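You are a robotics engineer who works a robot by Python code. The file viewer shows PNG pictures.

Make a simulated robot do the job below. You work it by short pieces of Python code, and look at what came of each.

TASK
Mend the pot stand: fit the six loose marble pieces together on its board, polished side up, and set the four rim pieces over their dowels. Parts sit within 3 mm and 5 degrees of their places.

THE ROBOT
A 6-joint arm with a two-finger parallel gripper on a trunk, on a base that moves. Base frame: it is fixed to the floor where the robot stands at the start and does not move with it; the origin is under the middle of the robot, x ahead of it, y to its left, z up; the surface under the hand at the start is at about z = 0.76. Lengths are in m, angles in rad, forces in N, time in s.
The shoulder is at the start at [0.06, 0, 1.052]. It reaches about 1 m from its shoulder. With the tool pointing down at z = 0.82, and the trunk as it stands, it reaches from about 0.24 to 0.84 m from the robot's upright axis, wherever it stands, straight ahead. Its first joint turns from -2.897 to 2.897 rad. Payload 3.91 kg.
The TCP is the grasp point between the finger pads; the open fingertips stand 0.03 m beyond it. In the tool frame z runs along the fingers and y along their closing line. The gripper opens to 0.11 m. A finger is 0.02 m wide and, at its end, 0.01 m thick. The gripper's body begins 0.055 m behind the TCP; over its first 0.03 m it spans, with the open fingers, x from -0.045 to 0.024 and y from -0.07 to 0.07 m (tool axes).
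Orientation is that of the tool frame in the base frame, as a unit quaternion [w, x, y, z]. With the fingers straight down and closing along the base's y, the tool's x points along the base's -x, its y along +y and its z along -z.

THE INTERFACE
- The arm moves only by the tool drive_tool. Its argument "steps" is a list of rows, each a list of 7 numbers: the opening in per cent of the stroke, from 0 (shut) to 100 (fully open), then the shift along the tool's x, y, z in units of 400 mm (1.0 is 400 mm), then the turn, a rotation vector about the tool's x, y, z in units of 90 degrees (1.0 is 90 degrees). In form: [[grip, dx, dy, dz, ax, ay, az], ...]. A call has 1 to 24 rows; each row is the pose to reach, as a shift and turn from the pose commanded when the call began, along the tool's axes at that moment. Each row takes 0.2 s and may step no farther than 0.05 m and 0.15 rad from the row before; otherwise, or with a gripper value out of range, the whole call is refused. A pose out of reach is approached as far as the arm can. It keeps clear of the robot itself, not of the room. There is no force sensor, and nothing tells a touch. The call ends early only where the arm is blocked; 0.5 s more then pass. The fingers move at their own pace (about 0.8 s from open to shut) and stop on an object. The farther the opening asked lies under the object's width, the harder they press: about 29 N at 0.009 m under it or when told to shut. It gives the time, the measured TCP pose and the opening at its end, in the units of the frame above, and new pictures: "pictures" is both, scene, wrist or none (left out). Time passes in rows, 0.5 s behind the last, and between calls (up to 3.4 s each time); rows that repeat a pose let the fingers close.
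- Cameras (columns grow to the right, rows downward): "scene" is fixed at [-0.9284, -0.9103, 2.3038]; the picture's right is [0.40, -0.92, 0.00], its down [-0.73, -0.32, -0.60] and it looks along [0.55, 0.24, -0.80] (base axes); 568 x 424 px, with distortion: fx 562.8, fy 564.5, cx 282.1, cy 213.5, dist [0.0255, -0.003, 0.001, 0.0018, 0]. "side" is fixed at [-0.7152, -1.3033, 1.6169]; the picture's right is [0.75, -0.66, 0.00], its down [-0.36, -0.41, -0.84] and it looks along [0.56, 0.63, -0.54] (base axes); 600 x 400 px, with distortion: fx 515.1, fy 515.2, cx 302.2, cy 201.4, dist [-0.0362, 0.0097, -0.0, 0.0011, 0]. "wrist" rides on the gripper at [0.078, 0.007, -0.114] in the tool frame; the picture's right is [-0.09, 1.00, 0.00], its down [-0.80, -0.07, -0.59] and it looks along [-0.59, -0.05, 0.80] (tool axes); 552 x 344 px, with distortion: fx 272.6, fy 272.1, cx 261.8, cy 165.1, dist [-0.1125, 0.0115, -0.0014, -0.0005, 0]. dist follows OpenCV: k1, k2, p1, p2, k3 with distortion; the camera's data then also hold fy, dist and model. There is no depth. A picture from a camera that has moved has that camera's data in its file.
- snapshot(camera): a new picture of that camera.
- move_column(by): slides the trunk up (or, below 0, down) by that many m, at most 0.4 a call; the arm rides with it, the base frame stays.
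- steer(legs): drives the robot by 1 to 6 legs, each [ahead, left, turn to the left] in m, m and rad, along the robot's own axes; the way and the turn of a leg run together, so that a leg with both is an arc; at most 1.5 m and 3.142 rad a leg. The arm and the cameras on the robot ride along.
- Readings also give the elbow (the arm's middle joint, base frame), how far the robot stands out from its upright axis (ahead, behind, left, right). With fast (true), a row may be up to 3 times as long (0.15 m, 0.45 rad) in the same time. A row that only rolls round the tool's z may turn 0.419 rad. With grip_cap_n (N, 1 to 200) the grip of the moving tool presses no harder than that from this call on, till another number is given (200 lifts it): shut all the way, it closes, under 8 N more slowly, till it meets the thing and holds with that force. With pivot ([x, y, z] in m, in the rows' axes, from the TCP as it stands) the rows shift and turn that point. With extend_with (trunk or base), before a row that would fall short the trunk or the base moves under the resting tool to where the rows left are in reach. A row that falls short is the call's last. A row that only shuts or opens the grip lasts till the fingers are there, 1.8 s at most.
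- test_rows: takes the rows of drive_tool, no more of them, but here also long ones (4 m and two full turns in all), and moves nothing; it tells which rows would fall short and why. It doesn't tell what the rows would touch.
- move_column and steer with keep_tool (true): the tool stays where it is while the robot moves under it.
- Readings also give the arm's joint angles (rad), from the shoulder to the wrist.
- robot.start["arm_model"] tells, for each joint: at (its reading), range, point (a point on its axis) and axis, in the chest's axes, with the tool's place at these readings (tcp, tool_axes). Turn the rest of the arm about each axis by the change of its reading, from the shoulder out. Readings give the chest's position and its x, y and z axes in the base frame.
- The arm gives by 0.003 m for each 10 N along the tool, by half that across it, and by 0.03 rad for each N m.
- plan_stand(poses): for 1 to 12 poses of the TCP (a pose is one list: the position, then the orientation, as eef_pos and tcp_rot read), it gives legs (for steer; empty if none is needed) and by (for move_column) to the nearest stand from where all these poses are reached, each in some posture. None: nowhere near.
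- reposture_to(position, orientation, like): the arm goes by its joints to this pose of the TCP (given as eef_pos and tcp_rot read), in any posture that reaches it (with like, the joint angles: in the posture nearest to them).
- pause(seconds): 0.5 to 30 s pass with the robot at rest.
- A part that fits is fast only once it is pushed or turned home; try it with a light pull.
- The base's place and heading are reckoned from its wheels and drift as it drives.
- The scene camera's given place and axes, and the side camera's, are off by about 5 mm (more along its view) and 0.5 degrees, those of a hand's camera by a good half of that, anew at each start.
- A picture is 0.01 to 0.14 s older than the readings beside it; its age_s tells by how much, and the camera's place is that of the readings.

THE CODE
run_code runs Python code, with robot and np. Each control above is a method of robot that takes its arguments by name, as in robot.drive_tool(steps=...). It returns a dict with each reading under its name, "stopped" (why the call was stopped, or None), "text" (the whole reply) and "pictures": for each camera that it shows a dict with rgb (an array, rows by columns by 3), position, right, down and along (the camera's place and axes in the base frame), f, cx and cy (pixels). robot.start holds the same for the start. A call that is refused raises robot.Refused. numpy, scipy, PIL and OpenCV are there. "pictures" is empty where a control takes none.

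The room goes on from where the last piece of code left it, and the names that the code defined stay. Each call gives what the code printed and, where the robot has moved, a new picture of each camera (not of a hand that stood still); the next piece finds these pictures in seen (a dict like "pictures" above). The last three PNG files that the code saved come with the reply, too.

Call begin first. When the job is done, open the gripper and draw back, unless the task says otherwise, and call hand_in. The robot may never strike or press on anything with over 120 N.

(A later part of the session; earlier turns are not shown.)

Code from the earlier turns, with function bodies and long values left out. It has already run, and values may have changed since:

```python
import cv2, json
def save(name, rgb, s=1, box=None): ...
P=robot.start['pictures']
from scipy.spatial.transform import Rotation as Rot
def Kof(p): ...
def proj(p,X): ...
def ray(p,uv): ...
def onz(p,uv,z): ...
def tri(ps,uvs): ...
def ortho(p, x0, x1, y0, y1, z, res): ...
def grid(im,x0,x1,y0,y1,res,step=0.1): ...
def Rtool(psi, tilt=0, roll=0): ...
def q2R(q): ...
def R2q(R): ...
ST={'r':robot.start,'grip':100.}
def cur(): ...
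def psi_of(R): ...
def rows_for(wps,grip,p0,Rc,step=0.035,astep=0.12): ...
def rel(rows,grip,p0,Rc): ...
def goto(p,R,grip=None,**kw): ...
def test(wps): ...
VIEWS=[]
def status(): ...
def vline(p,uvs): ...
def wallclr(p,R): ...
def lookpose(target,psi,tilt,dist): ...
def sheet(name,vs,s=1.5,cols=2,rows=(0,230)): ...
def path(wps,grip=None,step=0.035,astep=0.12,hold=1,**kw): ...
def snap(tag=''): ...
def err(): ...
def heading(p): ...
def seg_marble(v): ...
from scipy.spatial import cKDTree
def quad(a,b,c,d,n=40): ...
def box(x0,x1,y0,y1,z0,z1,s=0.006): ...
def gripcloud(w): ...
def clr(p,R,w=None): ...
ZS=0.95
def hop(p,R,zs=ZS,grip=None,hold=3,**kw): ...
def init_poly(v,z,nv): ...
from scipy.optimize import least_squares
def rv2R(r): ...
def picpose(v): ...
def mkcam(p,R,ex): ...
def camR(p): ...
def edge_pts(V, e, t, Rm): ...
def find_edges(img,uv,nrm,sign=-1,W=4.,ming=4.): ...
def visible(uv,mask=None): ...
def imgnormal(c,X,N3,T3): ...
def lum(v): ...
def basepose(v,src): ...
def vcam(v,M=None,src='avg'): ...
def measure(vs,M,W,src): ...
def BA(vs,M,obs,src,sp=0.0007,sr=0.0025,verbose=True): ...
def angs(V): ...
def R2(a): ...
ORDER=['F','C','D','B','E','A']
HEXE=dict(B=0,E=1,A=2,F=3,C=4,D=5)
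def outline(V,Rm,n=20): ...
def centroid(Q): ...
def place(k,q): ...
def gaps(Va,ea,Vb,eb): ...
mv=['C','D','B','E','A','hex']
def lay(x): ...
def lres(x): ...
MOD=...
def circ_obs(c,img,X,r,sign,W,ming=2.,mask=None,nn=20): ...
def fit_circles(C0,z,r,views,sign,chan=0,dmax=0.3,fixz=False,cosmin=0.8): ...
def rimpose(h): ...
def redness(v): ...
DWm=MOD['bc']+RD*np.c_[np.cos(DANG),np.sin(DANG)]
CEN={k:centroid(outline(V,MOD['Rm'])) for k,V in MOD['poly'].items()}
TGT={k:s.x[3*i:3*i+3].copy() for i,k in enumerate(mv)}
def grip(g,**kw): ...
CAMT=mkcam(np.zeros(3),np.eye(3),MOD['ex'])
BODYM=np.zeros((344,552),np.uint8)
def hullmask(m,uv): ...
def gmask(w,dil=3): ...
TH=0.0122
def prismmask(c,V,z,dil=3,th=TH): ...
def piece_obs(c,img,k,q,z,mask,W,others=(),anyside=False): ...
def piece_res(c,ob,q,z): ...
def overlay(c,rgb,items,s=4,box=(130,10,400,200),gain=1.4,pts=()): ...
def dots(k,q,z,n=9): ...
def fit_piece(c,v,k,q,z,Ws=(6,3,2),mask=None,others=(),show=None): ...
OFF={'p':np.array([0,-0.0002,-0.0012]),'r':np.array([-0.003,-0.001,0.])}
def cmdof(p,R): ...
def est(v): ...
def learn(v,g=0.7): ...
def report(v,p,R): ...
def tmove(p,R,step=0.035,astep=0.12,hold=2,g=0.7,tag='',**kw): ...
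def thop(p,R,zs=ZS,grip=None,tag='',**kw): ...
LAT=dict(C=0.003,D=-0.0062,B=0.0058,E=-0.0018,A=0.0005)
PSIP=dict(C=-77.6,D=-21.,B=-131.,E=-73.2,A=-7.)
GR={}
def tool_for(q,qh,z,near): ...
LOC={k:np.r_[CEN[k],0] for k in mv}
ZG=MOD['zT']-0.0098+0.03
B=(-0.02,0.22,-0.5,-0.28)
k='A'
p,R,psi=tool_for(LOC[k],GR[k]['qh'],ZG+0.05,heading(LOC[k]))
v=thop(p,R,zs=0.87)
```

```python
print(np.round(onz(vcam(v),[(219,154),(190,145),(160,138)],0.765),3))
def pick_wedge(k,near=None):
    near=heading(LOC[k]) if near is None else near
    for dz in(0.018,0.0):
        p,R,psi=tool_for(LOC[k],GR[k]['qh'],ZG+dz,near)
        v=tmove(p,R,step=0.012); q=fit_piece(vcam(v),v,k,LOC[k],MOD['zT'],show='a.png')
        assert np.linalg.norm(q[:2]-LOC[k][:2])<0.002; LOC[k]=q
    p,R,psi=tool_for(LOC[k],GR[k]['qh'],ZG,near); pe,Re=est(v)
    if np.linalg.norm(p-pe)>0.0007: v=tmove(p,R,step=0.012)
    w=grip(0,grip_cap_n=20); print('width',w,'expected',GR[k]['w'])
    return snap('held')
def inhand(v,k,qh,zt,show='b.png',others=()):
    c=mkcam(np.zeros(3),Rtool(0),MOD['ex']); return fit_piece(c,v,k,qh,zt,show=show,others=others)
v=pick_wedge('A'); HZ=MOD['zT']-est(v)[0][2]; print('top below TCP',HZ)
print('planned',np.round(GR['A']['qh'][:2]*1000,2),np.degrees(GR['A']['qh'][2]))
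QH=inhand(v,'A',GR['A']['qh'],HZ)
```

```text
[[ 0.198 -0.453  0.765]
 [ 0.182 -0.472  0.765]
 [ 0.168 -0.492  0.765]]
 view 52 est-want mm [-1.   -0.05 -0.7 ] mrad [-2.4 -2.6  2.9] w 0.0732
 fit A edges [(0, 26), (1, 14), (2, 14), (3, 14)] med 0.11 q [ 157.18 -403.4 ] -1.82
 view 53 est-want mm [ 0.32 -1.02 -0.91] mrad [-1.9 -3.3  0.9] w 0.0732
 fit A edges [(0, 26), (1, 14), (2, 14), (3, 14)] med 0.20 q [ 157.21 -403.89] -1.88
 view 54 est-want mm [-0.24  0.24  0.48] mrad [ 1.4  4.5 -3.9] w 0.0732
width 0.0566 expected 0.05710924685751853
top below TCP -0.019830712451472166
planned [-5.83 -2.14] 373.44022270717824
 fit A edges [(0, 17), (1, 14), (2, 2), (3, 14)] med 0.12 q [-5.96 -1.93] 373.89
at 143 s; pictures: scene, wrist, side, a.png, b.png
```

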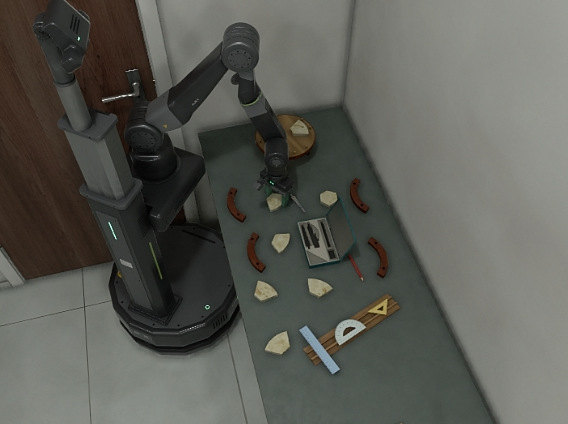

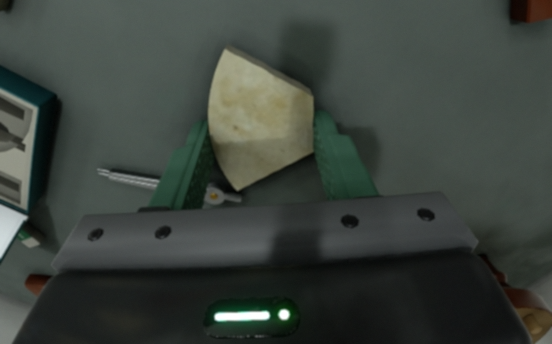

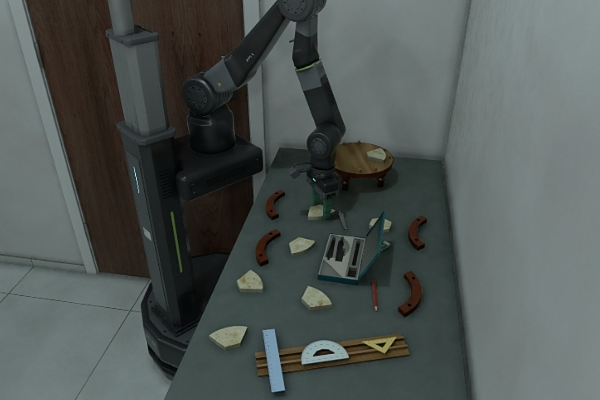

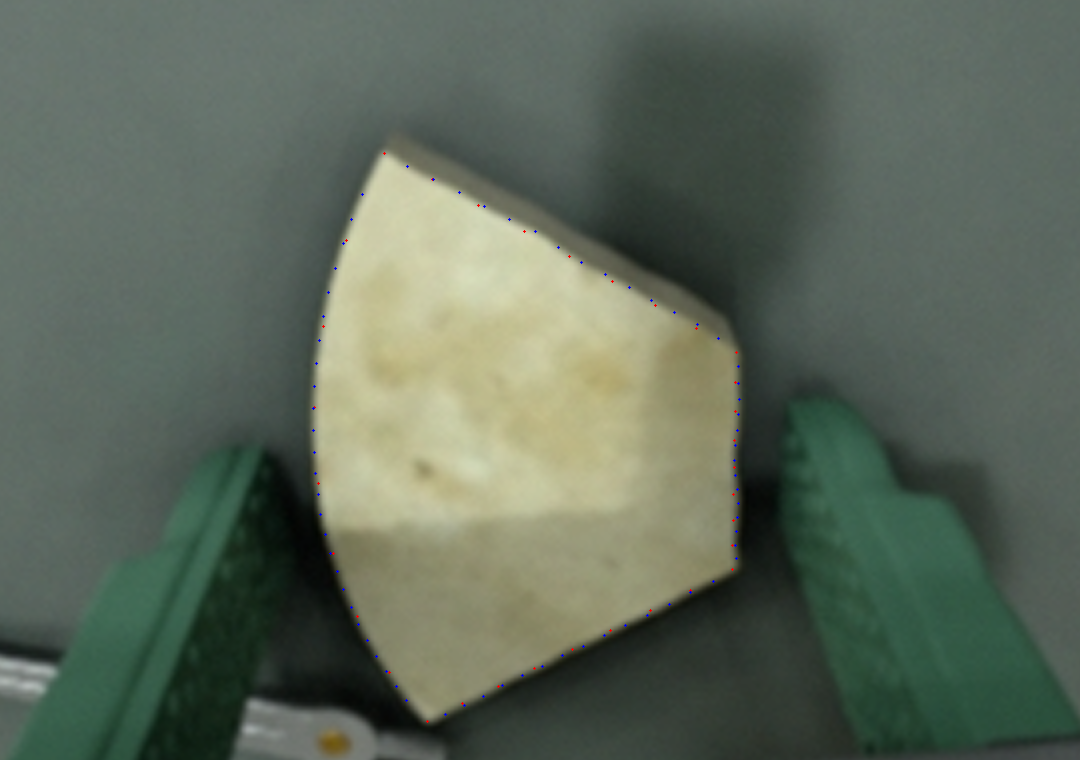

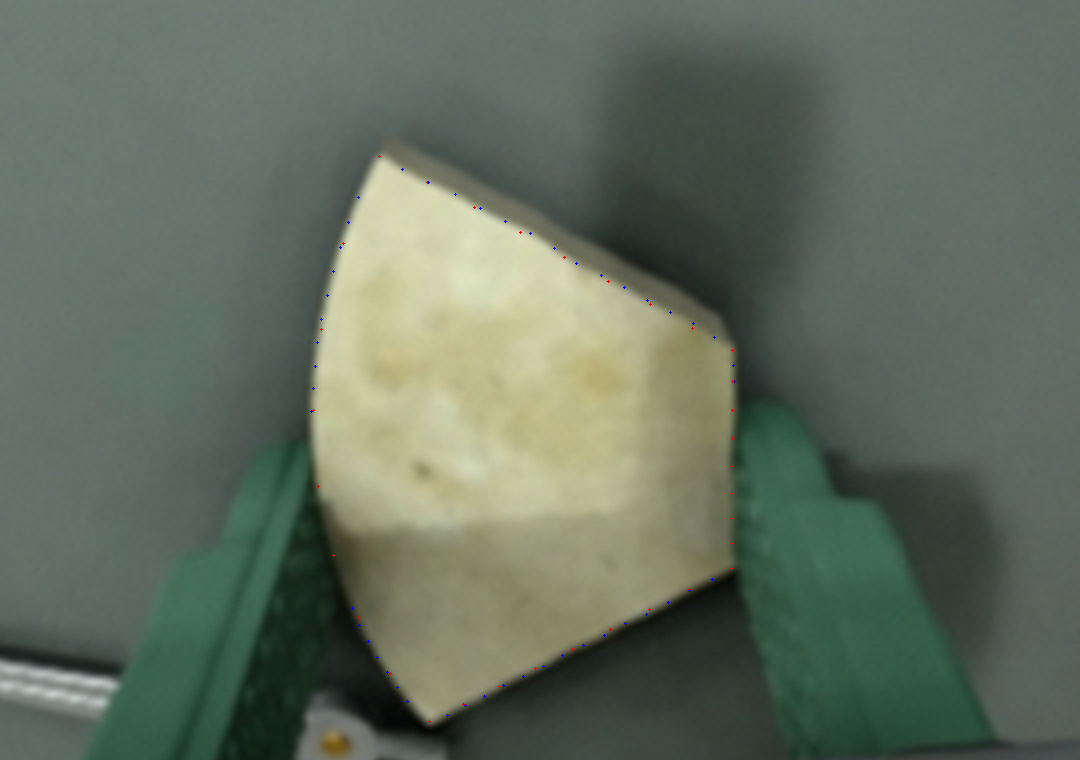

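```python
PL={'F':TGT['F'].copy()}
def poly32(k,q): return (outline(place(k,q),MOD['Rm'])*1000).astype(np.float32).reshape(-1,1,2)
def heldworld(p,R,qh,hz):
    X=p+R@Rtool(0).T@np.r_[qh[:2],hz]; return np.r_[X[:2],qh[2]+np.radians(psi_of(R))],X[2]
def locate(v,held=None,show='a.png',sp=0.0005,sr=0.001,Ws=(4,2),extra_mask=None,free=(),box=(60,0,480,210),s=3,verbose=True,extra=()):
    # camera pose against the board circle and the laid marble; pieces in `free` are refitted as well
    p0,Rb=basepose(v,'avg'); img=lum(v); G=v['rgb'][...,1].astype(np.float32); mask=gmask(v['w'])
    if extra_mask is not None: mask=mask|extra_mask
    if held: mask=mask|prismmask(mkcam(np.zeros(3),Rtool(0),MOD['ex']),place(held[0],held[1]),held[2],4)
    free=list(free); x=np.concatenate([np.zeros(6)]+[PL[k] for k in free]); x00=x.copy()
    cam=lambda x:mkcam(p0+x[:3],rv2R(x[3:6])@Rb,MOD['ex'])
    Q=lambda x,k: x[6+3*free.index(k):9+3*free.index(k)] if k in free else PL[k]
    for W in Ws:
        c=cam(x); ob=[]
        for k in PL: ob+=piece_obs(c,img,k,Q(x,k),MOD['zF'],mask,W,[poly32(j,Q(x,j)) for j in PL if j!=k])
        m2=mask.copy()
        for k in PL: m2|=prismmask(c,place(k,Q(x,k)),MOD['zF'],4)
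        for d in DWm:
            for u in proj(c,np.array([[*d,0.85],[*d,0.844]])):
                if u[0]>-900: cv2.circle(m2,(int(u[0]),int(u[1])),11,1,-1)
        N3,m,n=circ_obs(c,G,np.r_[MOD['bc'],MOD['zB']],MOD['br'],-1,W,3.,m2,120)
        def f(x):
            c=cam(x)
            return np.concatenate([piece_res(c,o,Q(x,o[0]),MOD['zF']) for o in ob]+[0.7*np.sum((proj(c,np.r_[MOD['bc'],MOD['zB']]+MOD['br']*N3)-m)*n,1)])
        for it in range(4):
            r=f(x); J=np.stack([(f(x+1e-6*e)-r)/1e-6 for e in np.eye(len(x))],1); w=1/(1+(r/(0.4 if W<3 else 1.2))**2)/0.45**2
            pr=1/np.r_[[sp]*3,[sr]*3,[0.003,0.003,0.05]*len(free)]**2; H=J.T@(J*w[:,None])+np.diag(pr)
            x=x-np.linalg.solve(H,J.T@(w*r)+pr*(x-x00))
    MOD['dp'][v['id']]=x[:6].copy(); c=cam(x)
    if verbose: print(' locate',v['id'],'n',sum(len(o[2]) for o in ob),len(m),'med %.2f'%np.median(np.abs(f(x))),'dp',np.round(x[:6]*1000,2))
    out={k:Q(x,k).copy() for k in free}
    if show:
        it=[(dots(k,Q(x,k),MOD['zF']),(255,0,0)) for k in PL]+[(np.r_[d,0.849]+0.0035*np.c_[np.cos(np.arange(8)*.785),np.sin(np.arange(8)*.785),np.zeros(8)],(0,255,255)) for d in DWm]+list(extra)
        if held: it.append((dots(held[0],*heldworld(*est(v),held[1],held[2])),(255,0,255)))
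        save(show,overlay(c,v['rgb'],it,s=s,box=box,pts=np.vstack([o[3] for o in ob]+[m])))
    return out
def dq(q,q0): return 'dxy %s mm, %.2f deg'%(np.round((q[:2]-q0[:2])*1000,2),(np.degrees(q[2]-q0[2])+180)%360-180)
def goal(k,out=0.0005):
    q=TGT[k].copy(); q[:2]+=GR[k]['n']*out; return q
k='A'
p0,Rc=ST['cmd']; goto(p0+[0,0,0.02],Rc,step=0.008,hold=0)
p,R,psi=tool_for(goal(k,0.002),QH,MOD['zF']-HZ+0.022,PSIP[k]); print(p,psi,clr(p,R,0.057))
v=thop(p,R,zs=0.92)
QH=inhand(v,k,QH,HZ); locate(v,(k,QH,HZ)); report(v,p,R)
```

```text
[ 0.38964092 -0.38961662  0.89205725] -7.436033108764434 {'case': np.float64(0.243), 'zmin': np.float64(0.862), 'wall': (0.133, 0.15)}
 view 56 est-want mm [-0.16  0.26 -1.36] mrad [ 4.9  5.3 -4.2] w 0.0566
 fit A edges [(0, 17), (1, 14), (2, 2), (3, 9)] med 0.06 q [-5.99 -1.93] 373.88
 locate 56 n 4 34 med 0.08 dp [ 0.87  0.43 -0.14  0.12 -0.47 -0.18]
 view 56 est-want mm [ 0.7   0.69 -1.5 ] mrad [ 5.1  4.8 -4.4] w 0.0566
at 148 s; pictures: scene, wrist, side, b.png, a.png
```

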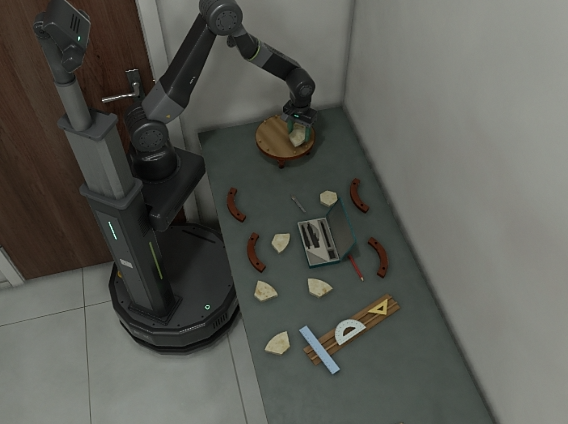

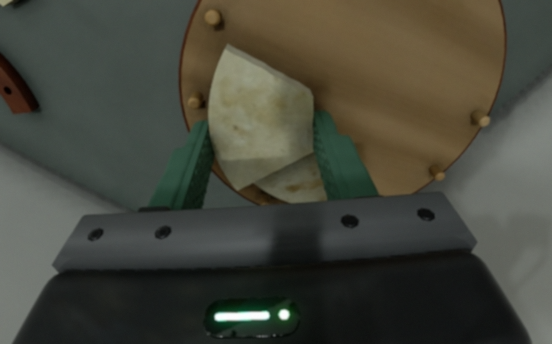

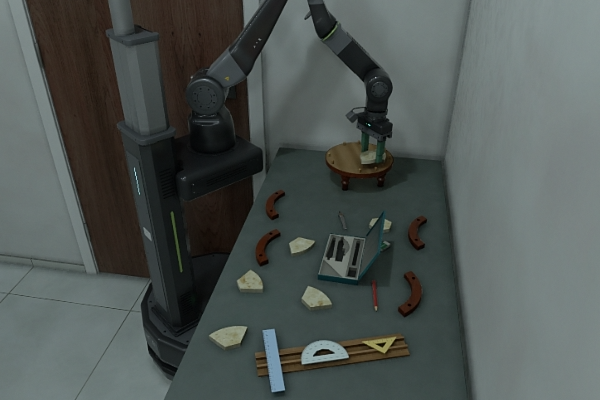

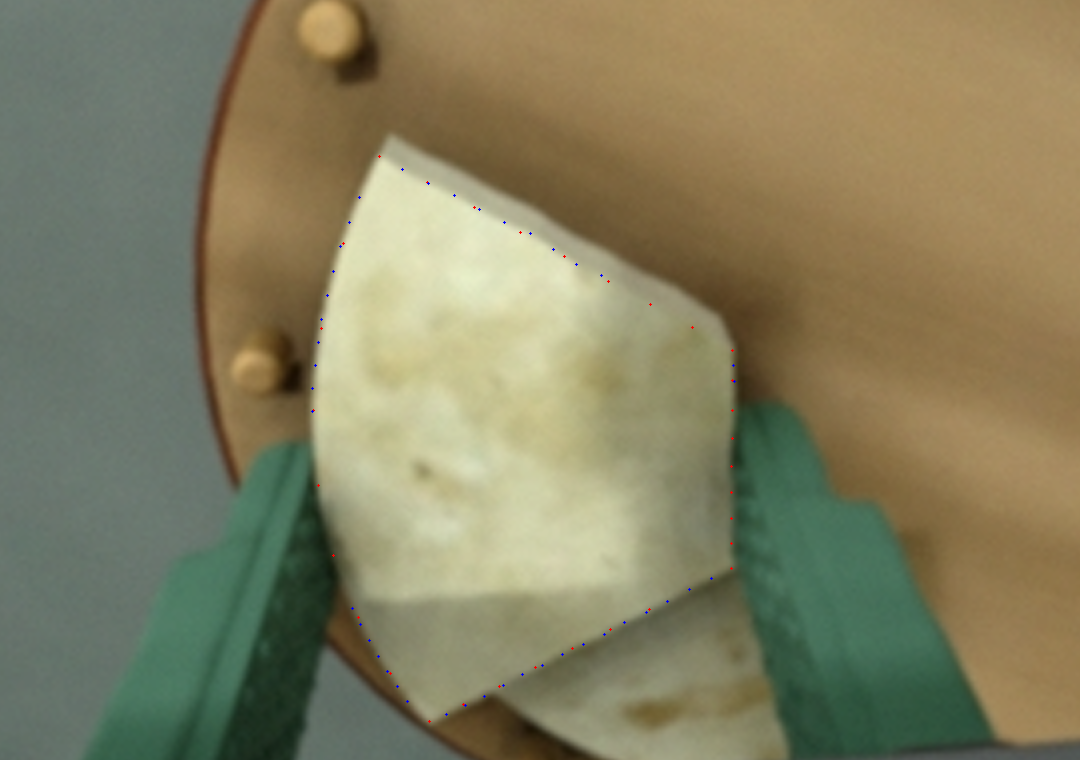

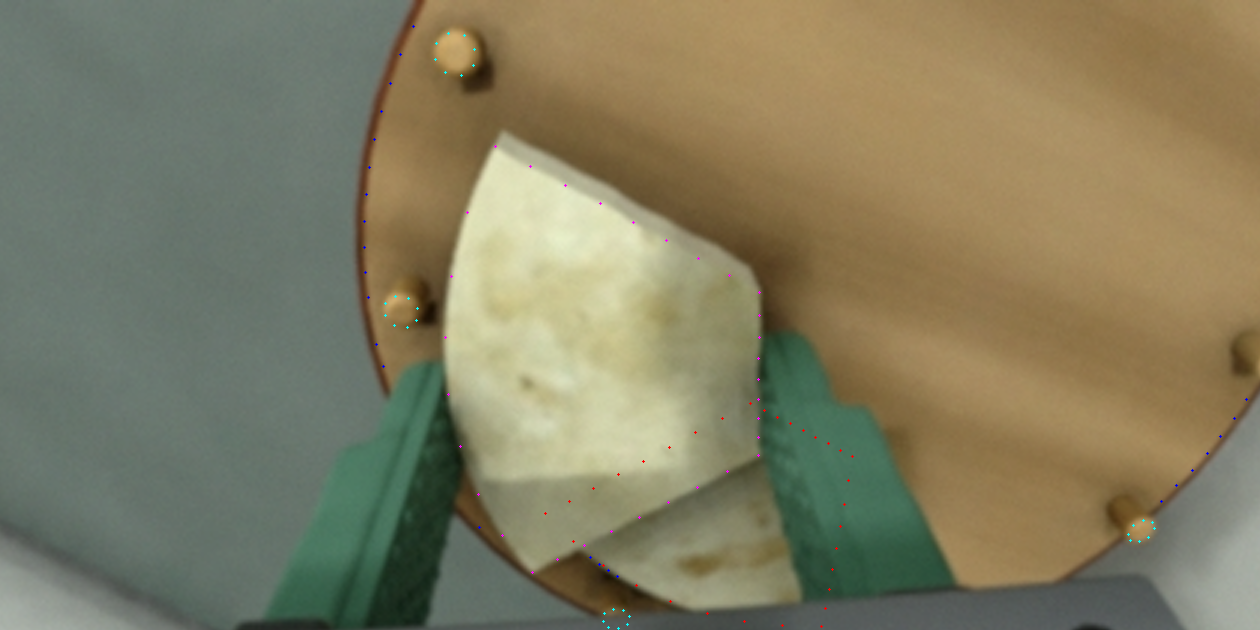

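```python
def correct(v,p,R,g=1.0,gr=1.0,dz=0.,hold=2):
    pe,Re=est(v); c,Rc=ST['cmd']
    goto(c+g*(p-pe)+[0,0,dz],rv2R(gr*Rot.from_matrix(R@Re.T).as_rotvec())@Rc,hold=hold,step=0.006)
for it in range(6):
    correct(v,p,R,0.8,0.8); v=snap('servo'); locate(v,(k,QH,HZ),show=None); report(v,p,R); print('   cmd-want',np.round((ST['cmd'][0]-p)*1000,2),np.round(Rot.from_matrix(ST['cmd'][1]@R.T).as_rotvec()*1000,1),v['q'])
```

```text
locate 57 n 4 34 med 0.10 dp [ 1.56 -0.3  -0.19 -0.32 -0.67 -0.36]
 view 57 est-want mm [-1.05  0.47 -0.02] mrad [-1.3  1.1  3.3] w 0.0566
   cmd-want [-0.87 -0.16 -0.3 ] [-5.1 -3.9  3.2] [0.74, 0.813, 0.0, 1.522, -0.003, 0.805, -0.611]
 locate 58 n 5 32 med 0.07 dp [ 0.33 -0.25 -0.19 -0.18 -0.24 -0.08]
 view 58 est-want mm [ 0.75 -1.14  0.34] mrad [-1.1  2.2  4.6] w 0.0566
   cmd-want [-0.02 -0.54 -0.28] [-4.1 -4.8  0.6] [0.74, 0.815, 0.0, 1.517, -0.003, 0.808, -0.613]
 locate 59 n 5 36 med 0.08 dp [ 0.44 -0.87 -0.01 -0.35 -0.35 -0.12]
 view 59 est-want mm [ 0.31 -0.08  0.24] mrad [ 2.2 -6.  -4.5] w 0.0566
   cmd-want [-0.63  0.37 -0.55] [-3.2 -6.6 -3.1] [0.742, 0.813, 0.0, 1.518, 0.007, 0.806, -0.613]
 locate 60 n 5 34 med 0.07 dp [ 0.3  -0.3   0.07 -0.06 -0.27 -0.08]
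 view 60 est-want mm [-0.39  0.39 -0.01] mrad [ 0.1  3.  -5.6] w 0.0566
   cmd-want [-0.87  0.43 -0.75] [-5.  -1.7  0.6] [0.738, 0.813, 0.0, 1.52, -0.003, 0.808, -0.602]
 locate 61 n 4 34 med 0.08 dp [ 0.61 -0.22  0.32  0.07 -0.44 -0.14]
 view 61 est-want mm [-0.08  0.75 -0.21] mrad [-6.9  1.2  4.1] w 0.0566
   cmd-want [-0.56  0.12 -0.74] [-5.1 -4.2  5. ] [0.737, 0.813, 0.0, 1.525, -0.009, 0.798, -0.607]
 locate 62 n 4 34 med 0.07 dp [ 0.1   0.31 -0.35  0.06 -0.17 -0.01]
 view 62 est-want mm [-0.24 -0.99 -0.28] mrad [ 4.5 -4.8  3.9] w 0.0566
   cmd-want [-0.5  -0.48 -0.57] [ 0.4 -5.1  1.7] [0.745, 0.817, 0.0, 1.515, 0.009, 0.81, -0.625]
at 152 s; pictures: scene, wrist, side
```

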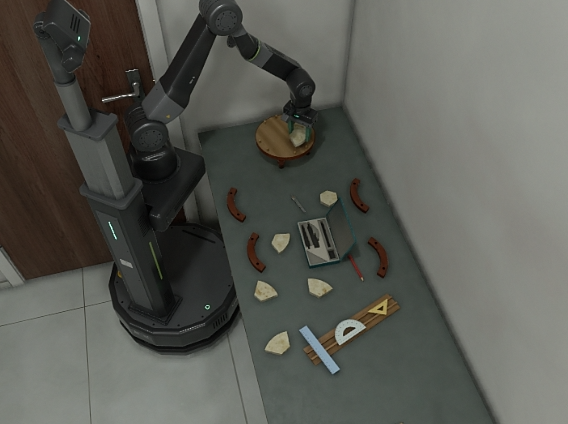

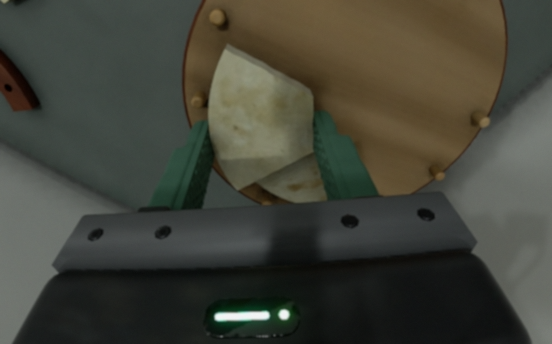

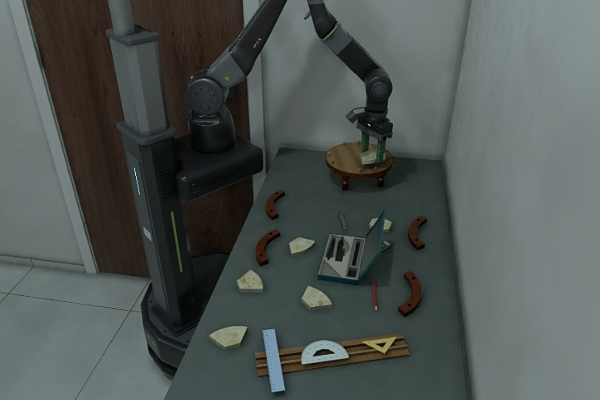

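```python
def look(lbl=''):
    v=snap('servo'); locate(v,(k,QH,HZ),show=None,verbose=False); pe,Re=est(v)
    print(lbl,'est-want',np.round((pe-p)*1000,2),np.round(Rot.from_matrix(Re@R.T).as_rotvec()*1000,1),'cmd',np.round((ST['cmd'][0]-p)*1000,2),v['q']); return v
for i in range(2):
    ST['r']=robot.pause(seconds=1.0); v=look('pause')
for i in range(3):
    goto(*ST['cmd'],hold=1); v=look('same ')
for i in range(4):
    goto(ST['cmd'][0]+[0,0.0003,0],ST['cmd'][1],hold=1); v=look('+.3y ')
for i in range(3):
    goto(ST['cmd'][0]+[0,0,0.001],ST['cmd'][1],hold=1); v=look('+1z  ')
```

```text
pause est-want [-0.37 -0.88 -0.23] [ 4.5 -4.5  4.1] cmd [-0.5  -0.48 -0.57] [0.745, 0.817, 0.0, 1.515, 0.009, 0.81, -0.625]
pause est-want [-0.38 -0.86 -0.25] [ 4.5 -4.5  4.2] cmd [-0.5  -0.48 -0.57] [0.745, 0.817, 0.0, 1.515, 0.009, 0.81, -0.625]
same  est-want [-0.38 -0.87 -0.24] [ 4.5 -4.5  4.1] cmd [-0.5  -0.48 -0.57] [0.745, 0.817, 0.0, 1.515, 0.009, 0.81, -0.625]
same  est-want [-0.36 -0.87 -0.26] [ 4.5 -4.5  4.1] cmd [-0.5  -0.48 -0.57] [0.745, 0.817, 0.0, 1.515, 0.009, 0.81, -0.625]
same  est-want [-0.37 -0.87 -0.25] [ 4.5 -4.5  4.1] cmd [-0.5  -0.48 -0.57] [0.745, 0.817, 0.0, 1.515, 0.009, 0.81, -0.625]
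+.3y  est-want [-0.38  0.19  0.62] [ 4.6 -3.6  4. ] cmd [-0.5  -0.18 -0.57] [0.744, 0.813, 0.0, 1.517, 0.009, 0.81, -0.623]
+.3y  est-want [-0.36  0.06  0.54] [ 4.7 -3.6  3.9] cmd [-0.5   0.12 -0.57] [0.744, 0.813, 0.0, 1.517, 0.009, 0.81, -0.625]
+.3y  est-want [-0.34  0.06  0.54] [ 4.7 -3.6  3.9] cmd [-0.5   0.42 -0.57] [0.744, 0.813, 0.0, 1.517, 0.009, 0.81, -0.625]
+.3y  est-want [-0.35  0.06  0.55] [ 4.7 -3.6  3.9] cmd [-0.5   0.72 -0.57] [0.744, 0.813, 0.0, 1.517, 0.009, 0.81, -0.625]
+1z   est-want [-0.37  0.08  0.53] [ 4.7 -3.6  3.9] cmd [-0.5   0.72  0.43] [0.744, 0.813, 0.0, 1.517, 0.009, 0.81, -0.625]
+1z   est-want [-0.63  1.22  1.44] [ 4.3 -4.7  3.6] cmd [-0.5   0.72  1.43] [0.742, 0.812, 0.0, 1.52, 0.009, 0.81, -0.623]
+1z   est-want [-0.75  0.68  2.54] [ 4.7 -4.2  4.1] cmd [-0.5   0.72  2.43] [0.744, 0.808, 0.0, 1.518, 0.009, 0.813, -0.623]
at 159 s; pictures: scene, wrist, side
```

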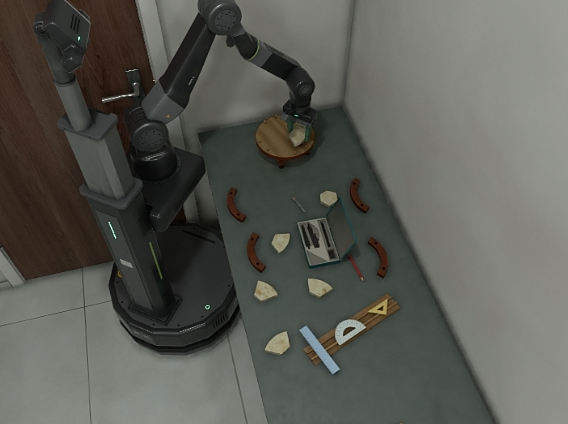

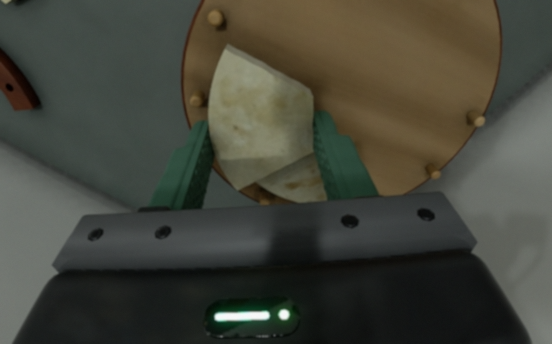

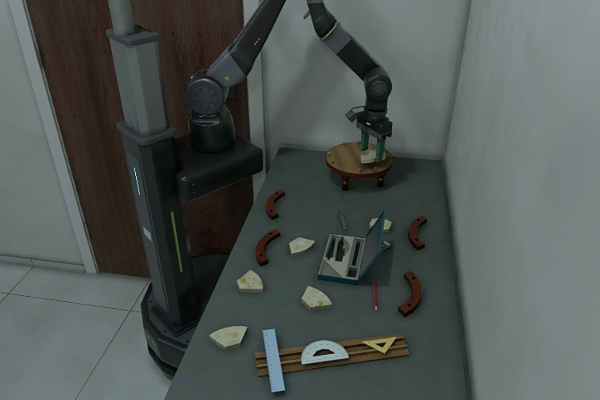

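```python
H={'k':'A','qh':QH,'hz':HZ}
def see(show=None,verbose=False):
    v=snap('servo'); locate(v,(H['k'],H['qh'],H['hz']),show=show,verbose=verbose); return v
def mingaps(k,q):
    V=place(k,q); out={}
    if k=='hex':
        for j in PL:
            if j!='hex': out[j]=np.round(gaps(place(j,PL[j]),2,V,HEXE[j])*1000,1).tolist()
        return out
    i=ORDER.index(k); a,b=ORDER[(i+1)%6],ORDER[i-1]
    if a in PL: out[a]=np.round(gaps(V,1,place(a,PL[a]),3)*1000,1).tolist()
    if b in PL: out[b]=np.round(gaps(V,3,place(b,PL[b]),1)*1000,1).tolist()
    return out
def perr(v,qg,zg):
    pe,Re=est(v); q,z=heldworld(pe,Re,H['qh'],H['hz']); da=(qg[2]-q[2]+np.pi)%(2*np.pi)-np.pi
    tilt=np.cross(Re[:,2],[0,0,-1.])
    return np.r_[qg[:2]-q[:2],zg-z],np.r_[tilt[:2],da],q,z
def servo(qg,zg,tol=0.0003,ztol=(-0.0006,0.0006),atol=0.006,ttol=0.009,n=10,v=None,step=0.004,seef=None,gapf=None):
    seef=seef or see; gapf=gapf or mingaps; v=v or seef()
    for it in range(n+1):
        e,r,q,z=perr(v,qg,zg)
        print('  it',it,'err mm',np.round(-e*1000,2),'mrad',np.round(-r*1000,1),gapf(H['k'],q))
        okz=ztol[0]<-e[2]<ztol[1]
        if (np.linalg.norm(e[:2])<tol and okz and abs(r[2])<atol and np.abs(r[:2]).max()<ttol) or it==n: break
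        rr=np.array([0.5*r[0]*(abs(r[0])>ttol*0.8),0.5*r[1]*(abs(r[1])>ttol*0.8),r[2]*(0 if abs(r[2])<atol else 0.5 if abs(r[2])<0.015 else 0.9)])
        g=np.where(np.abs(e)>0.002,1.0,0.7); c,Rc=ST['cmd']
        goto(c+g*e,rv2R(rr)@Rc,hold=1,step=step); v=seef()
    return v,it<n
zF=MOD['zF']
v,ok=servo(goal('A',0.0022),zF+0.0145,tol=0.0006,ztol=(-0.001,0.001))
v,ok=servo(goal('A',0.0022),zF+0.002,tol=0.001,ztol=(-0.001,0.001),v=v)
v=see('a.png',True)
```

```text
it 0 err mm [-0.68  0.96 10.01] mrad [ 4.7 -4.2  4. ] {'F': [1.8, 2.1]}
  it 1 err mm [ 0.72 -0.06  1.01] mrad [ 6.3 -4.4  3.2] {'F': [0.9, 1.2]}
  it 2 err mm [ 0.08 -0.21 -0.01] mrad [ 5.4 -3.8  3.4] {'F': [1.5, 1.8]}
  it 0 err mm [ 0.08 -0.21 12.49] mrad [ 5.4 -3.8  3.4] {'F': [1.5, 1.8]}
  it 1 err mm [ 0.11  0.52 -0.45] mrad [ 6.9 -3.9  3. ] {'F': [1.3, 1.5]}
 locate 79 n 0 35 med 0.06 dp [ 0.61  0.01  0.48  0.21 -0.38 -0.14]
at 162 s; pictures: scene, wrist, side, a.png
```

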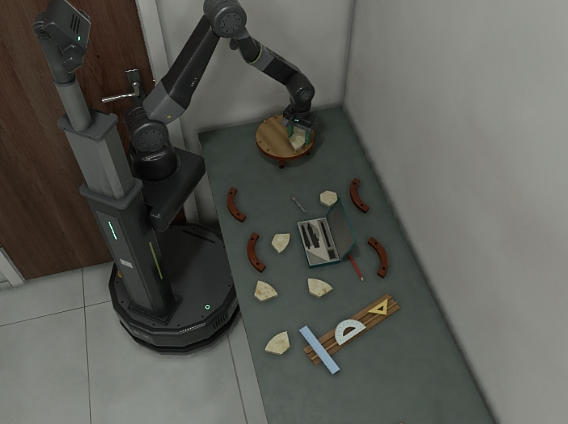

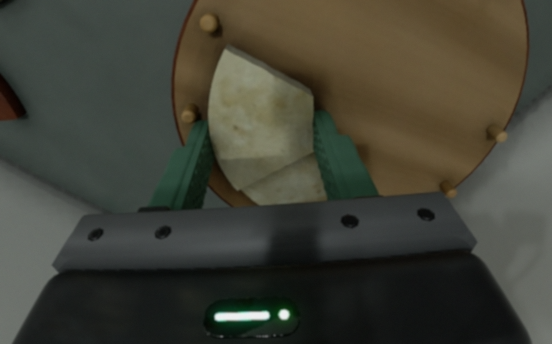

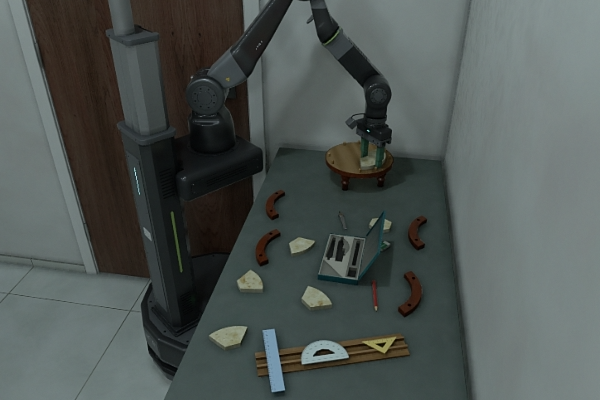

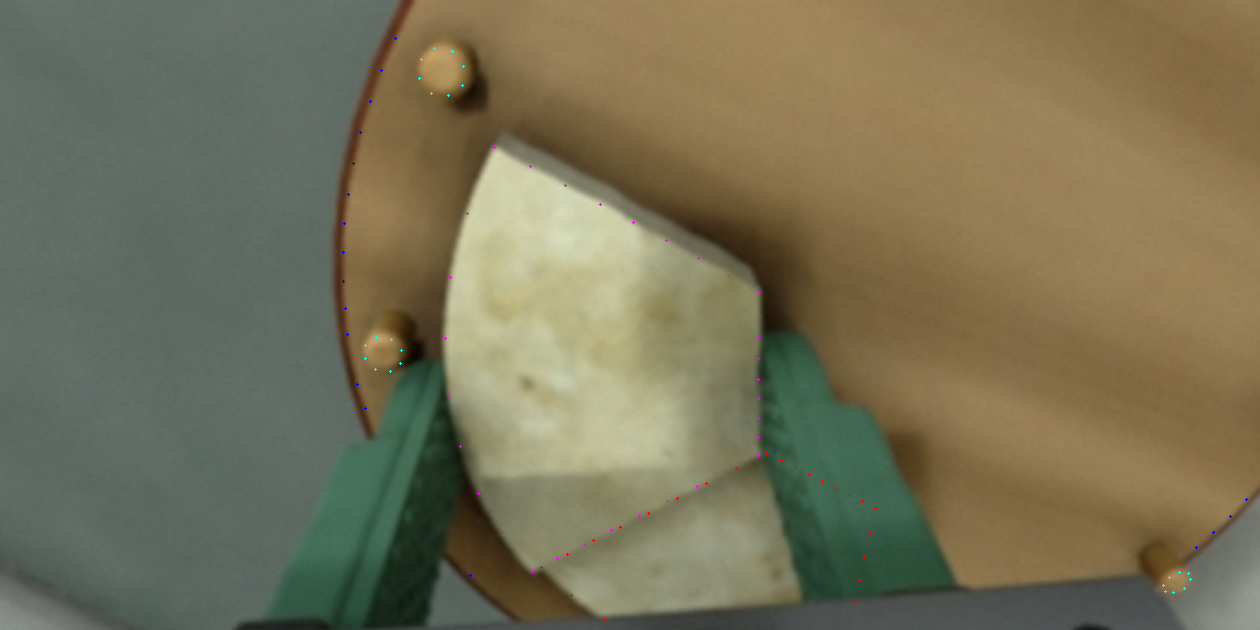

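```python
v,ok=servo(goal('A',0.0005),zF+0.0008,tol=0.0003,ztol=(-0.0007,0.0005),v=v); print(ok)
def release(v,extra=0.005):
    k=H['k']; q,z=heldworld(*est(v),H['qh'],H['hz']); PL[k]=q
    print('opened to',grip((v['w']+extra)/0.0011))
    c,Rc=ST['cmd']; goto(c+[0,0,0.016],Rc,step=0.005,hold=0); goto(c+[0,0,0.05],Rc,hold=0)
def survey(free,views=((-35,18,0.22),),tgt=None,show='a.png'):
    res=[]
    for psi,tilt,d in views:
        p,R=lookpose([*(MOD['bc'] if tgt is None else tgt),0.85],psi,tilt,d); assert min(wallclr(p,R))>0.015
        goto(p,R,grip=100,hold=2); v=snap('survey'); o=locate(v,free=free,show=show); res.append(o)
        for k in o: print('   ',k,dq(o[k],TGT[k]))
    for k in free: PL[k]=np.mean([o[k] for o in res],0)
    for k in free: print(k,dq(PL[k],TGT[k]),mingaps(k,PL[k]))
if ok:
    release(v); survey(['A'],((-100,18,0.21),(-55,18,0.21)),tgt=(0.40,-0.37))
```

```text
it 0 err mm [-0.1  -1.18  0.75] mrad [ 6.9 -3.9  3. ] {'F': [1.3, 1.5]}
  it 1 err mm [ 0.26 -0.92  0.83] mrad [ 4.9 -4.   3. ] {'F': [0.8, 1.1]}
  it 2 err mm [ 0.48  0.01 -0.36] mrad [ 5.2 -3.7  3.1] {'F': [0.3, 0.6]}
  it 3 err mm [ 0.51 -0.04 -0.28] mrad [ 5.3 -3.7  3.2] {'F': [0.3, 0.6]}
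  it 4 err mm [-0.63  0.73  0.46] mrad [ 4.9 -3.5  4. ] {'F': [1.1, 1.4]}
  it 5 err mm [ 0.32 -0.26  0.38] mrad [ 4.1 -3.3  4.3] {'F': [0.5, 0.9]}
  it 6 err mm [-0.21 -0.64 -0.12] mrad [ 6.1 -4.2  5.3] {'F': [1.1, 1.5]}
  it 7 err mm [ 0.14 -0.51 -0.15] mrad [ 5.1 -4.2  4.4] {'F': [0.8, 1.1]}
  it 8 err mm [0.09 0.47 0.55] mrad [ 5.7 -4.   3.9] {'F': [0.5, 0.8]}
  it 9 err mm [ 0.34  0.64 -0.72] mrad [ 5.7 -3.9  3.7] {'F': [0.2, 0.5]}
  it 10 err mm [-0.67  0.07  0.1 ] mrad [ 5.2 -4.   4.1] {'F': [1.3, 1.7]}
False
at 167 s; pictures: scene, wrist, side
```

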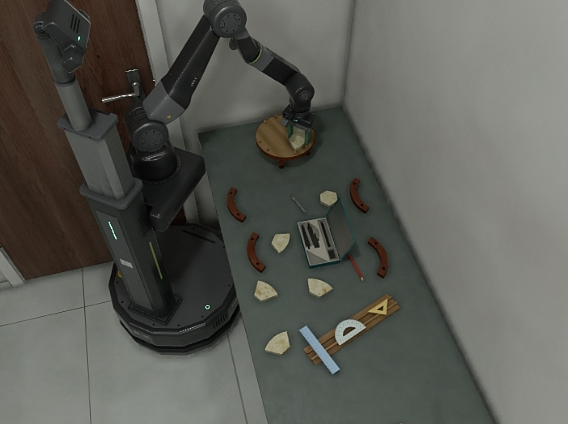

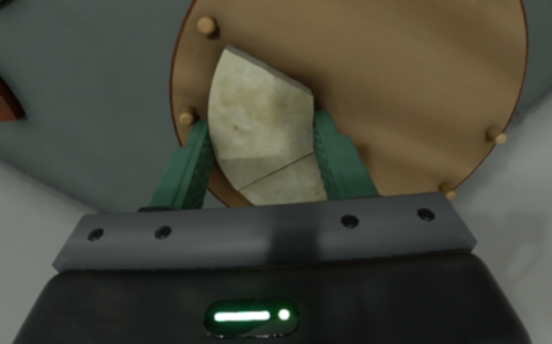

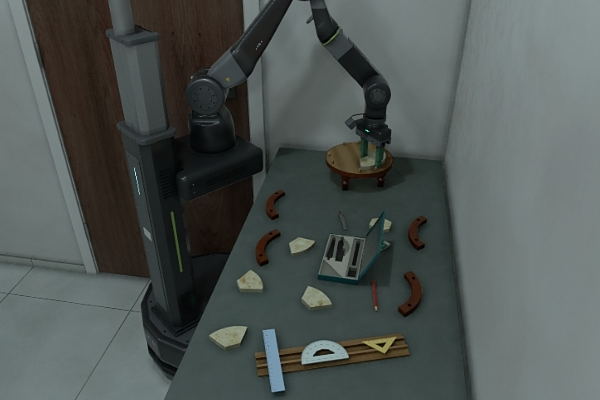

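```python
def servo(qg,zg,tol=0.0003,ztol=(-0.0006,0.0006),atol=0.006,ttol=0.009,n=10,v=None,step=0.004,seef=None,gapf=None,gs=0.4,quiet=False):
    seef=seef or see; gapf=gapf or mingaps; v=v or seef()
    for it in range(n+1):
        e,r,q,z=perr(v,qg,zg)
        good=np.linalg.norm(e[:2])<tol and ztol[0]<-e[2]<ztol[1] and abs(r[2])<atol and np.abs(r[:2]).max()<ttol
        if not quiet or good or it==n: print('  it',it,'err mm',np.round(-e*1000,2),'mrad',np.round(-r*1000,1),gapf(H['k'],q))
        if good or it==n: break
        rr=np.array([0.4*r[0]*(abs(r[0])>ttol*0.9),0.4*r[1]*(abs(r[1])>ttol*0.9),r[2]*(0 if abs(r[2])<atol else 0.4 if abs(r[2])<0.015 else 0.8)])
        g=np.where(np.abs(e)>0.002,1.0,np.where(np.abs(e)>0.0011,0.7,gs)); c,Rc=ST['cmd']
        goto(c+g*e,rv2R(rr)@Rc,hold=1,step=step); v=seef()
    return v,good
v,ok=servo(goal('A',0.0005),zF+0.0008,tol=0.00035,ztol=(-0.0008,0.0007),v=v,n=20); print(ok)
if ok:
    release(v); survey(['A'],((-100,18,0.21),(-55,18,0.21)),tgt=(0.40,-0.37))
```

```text
it 0 err mm [-0.67  0.07  0.1 ] mrad [ 5.2 -4.   4.1] {'F': [1.3, 1.7]}
  it 1 err mm [-0.73  0.08  0.02] mrad [ 5.2 -3.9  4. ] {'F': [1.4, 1.7]}
  it 2 err mm [ 0.2  -0.86 -0.11] mrad [ 4.7 -4.1  3.8] {'F': [0.8, 1.2]}
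  it 3 err mm [-0.09  0.29  0.5 ] mrad [ 5.  -4.   3.5] {'F': [0.7, 1.0]}
True
opened to 0.0617
 locate 93 n 93 47 med 0.07 dp [ 0.48 -0.17 -0.11 -0.26 -0.17  0.04]
    A dxy [0.17 0.05] mm, 0.61 deg
 locate 94 n 75 51 med 0.09 dp [-0.49  0.44 -0.03 -0.07  0.24  0.29]
    A dxy [0.35 0.12] mm, 0.46 deg
A dxy [0.26 0.09] mm, 0.53 deg {'F': [0.1, 0.6]}
at 177 s; pictures: scene, wrist, side, a.png
```

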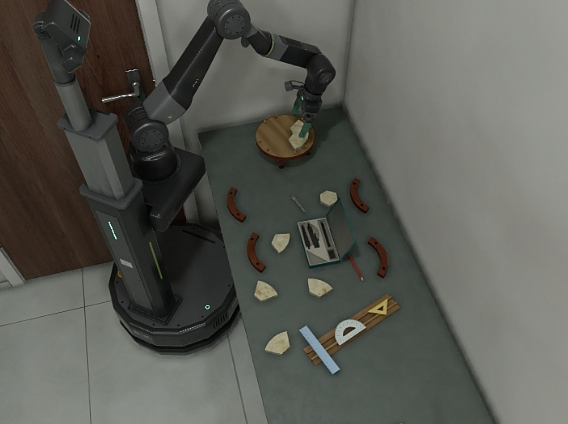

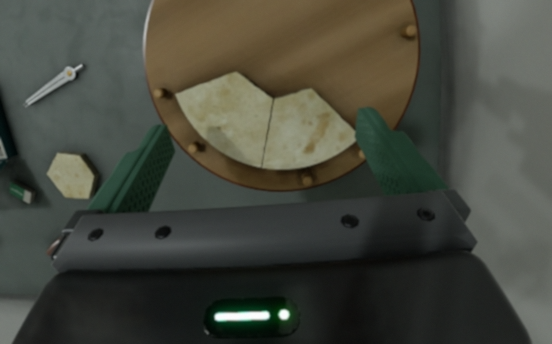

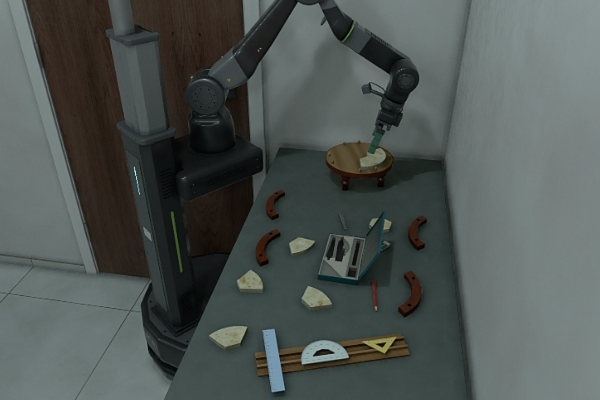

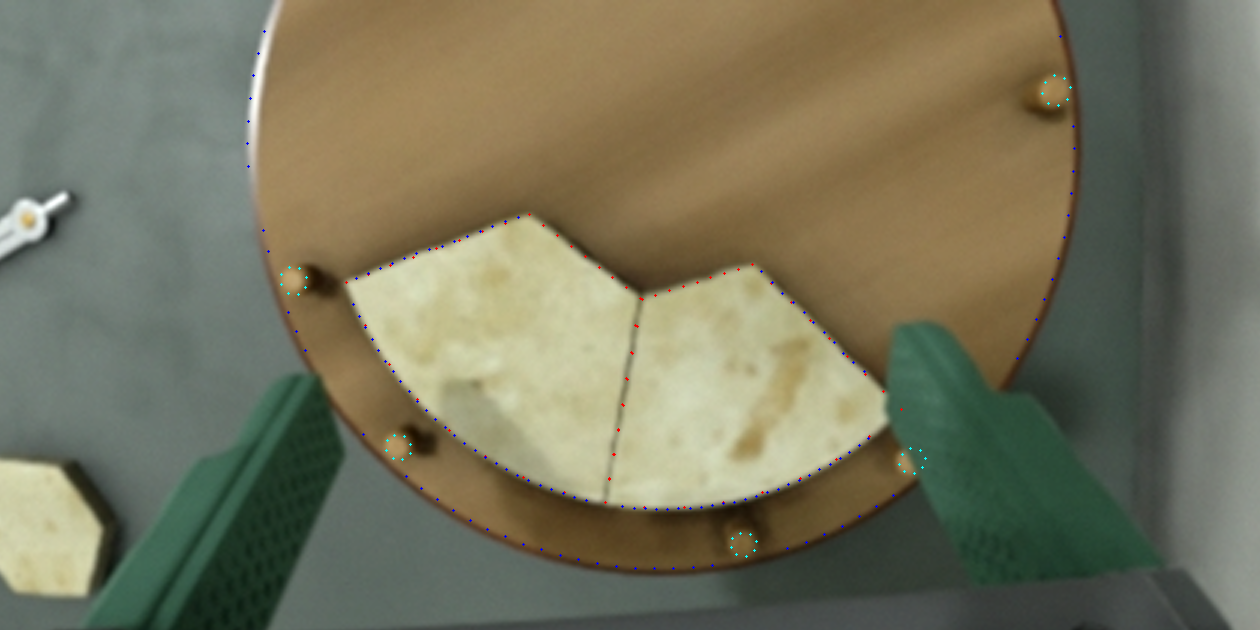

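```python
C_=lambda i:vcam(VIEWS[i])
u=lambda x,y:(x/1.5,y/1.5)
L1=tri([C_(14),C_(13)],[u(1095-828,238),u(227,62)]); L2=tri([C_(14),C_(21),C_(20)],[u(880-828,317),u(324,55),u(1482-828,217)])
F2=tri([C_(14),C_(20)],[u(873-828,119),u(1274-828,62)]); H2=tri([C_(14),C_(20)],[u(930-828,223),u(1380-828,137)])
F1,H1=onz(C_(14),[u(1047-828,19),u(1105-828,145)],F2[2]); print(np.round([L1,L2,F1,F2,H1,H2],3))
CASE=cKDTree(np.vstack([quad(H1,H2,L1,L2),quad(H1,H2,F1,F2)]))
for k in 'BCDE':
    for near in(heading(LOC[k]),):
        p,R,psi=tool_for(LOC[k],GR[k]['qh'],ZG,near); print(k,round(psi,1),clr(p,R,GR[k]['w']+0.016))
def rise(z=0.95):
    c,Rc=ST['cmd']
    if c[2]<z: goto(np.r_[c[:2],z],Rc,hold=0)
def over(k,dz=0.05,near=None):
    near=heading(LOC[k]) if near is None else near
    p,R,psi=tool_for(LOC[k],GR[k]['qh'],ZG+dz,near); assert clr(p,R,GR[k]['w']+0.016)['case']>0.012
    v=thop(p,R,grip=(GR[k]['w']+0.016)/0.0011)
    q=fit_piece(vcam(v),v,k,LOC[k],MOD['zT'],show='a.png'); print(dq(q,LOC[k])); LOC[k]=q
over('D')
```

```text
[[ 0.19  -0.614  0.89 ]
 [ 0.04  -0.724  0.871]
 [ 0.099 -0.508  0.775]
 [-0.042 -0.612  0.775]
 [ 0.157 -0.587  0.775]
 [ 0.017 -0.687  0.781]]
B 3.7 {'case': np.float64(0.022), 'zmin': np.float64(0.762), 'wall': (0.489, 0.304)}
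C -109.0 {'case': np.float64(0.115), 'zmin': np.float64(0.762), 'wall': (0.638, 0.405)}
D -96.2 {'case': np.float64(0.042), 'zmin': np.float64(0.762), 'wall': (0.683, 0.234)}
E -202.3 {'case': np.float64(0.21), 'zmin': np.float64(0.762), 'wall': (0.841, 0.382)}
 view 95 est-want mm [-1.01  0.94  1.26] mrad [-3.7 -4.5  3. ] w 0.0678
 fit D edges [(0, 22), (2, 14), (3, 14)] med 0.10 q [-100.29 -662.06] 0.01
dxy [-0.41  0.55] mm, 0.01 deg
at 183 s; pictures: scene, wrist, side, a.png
```

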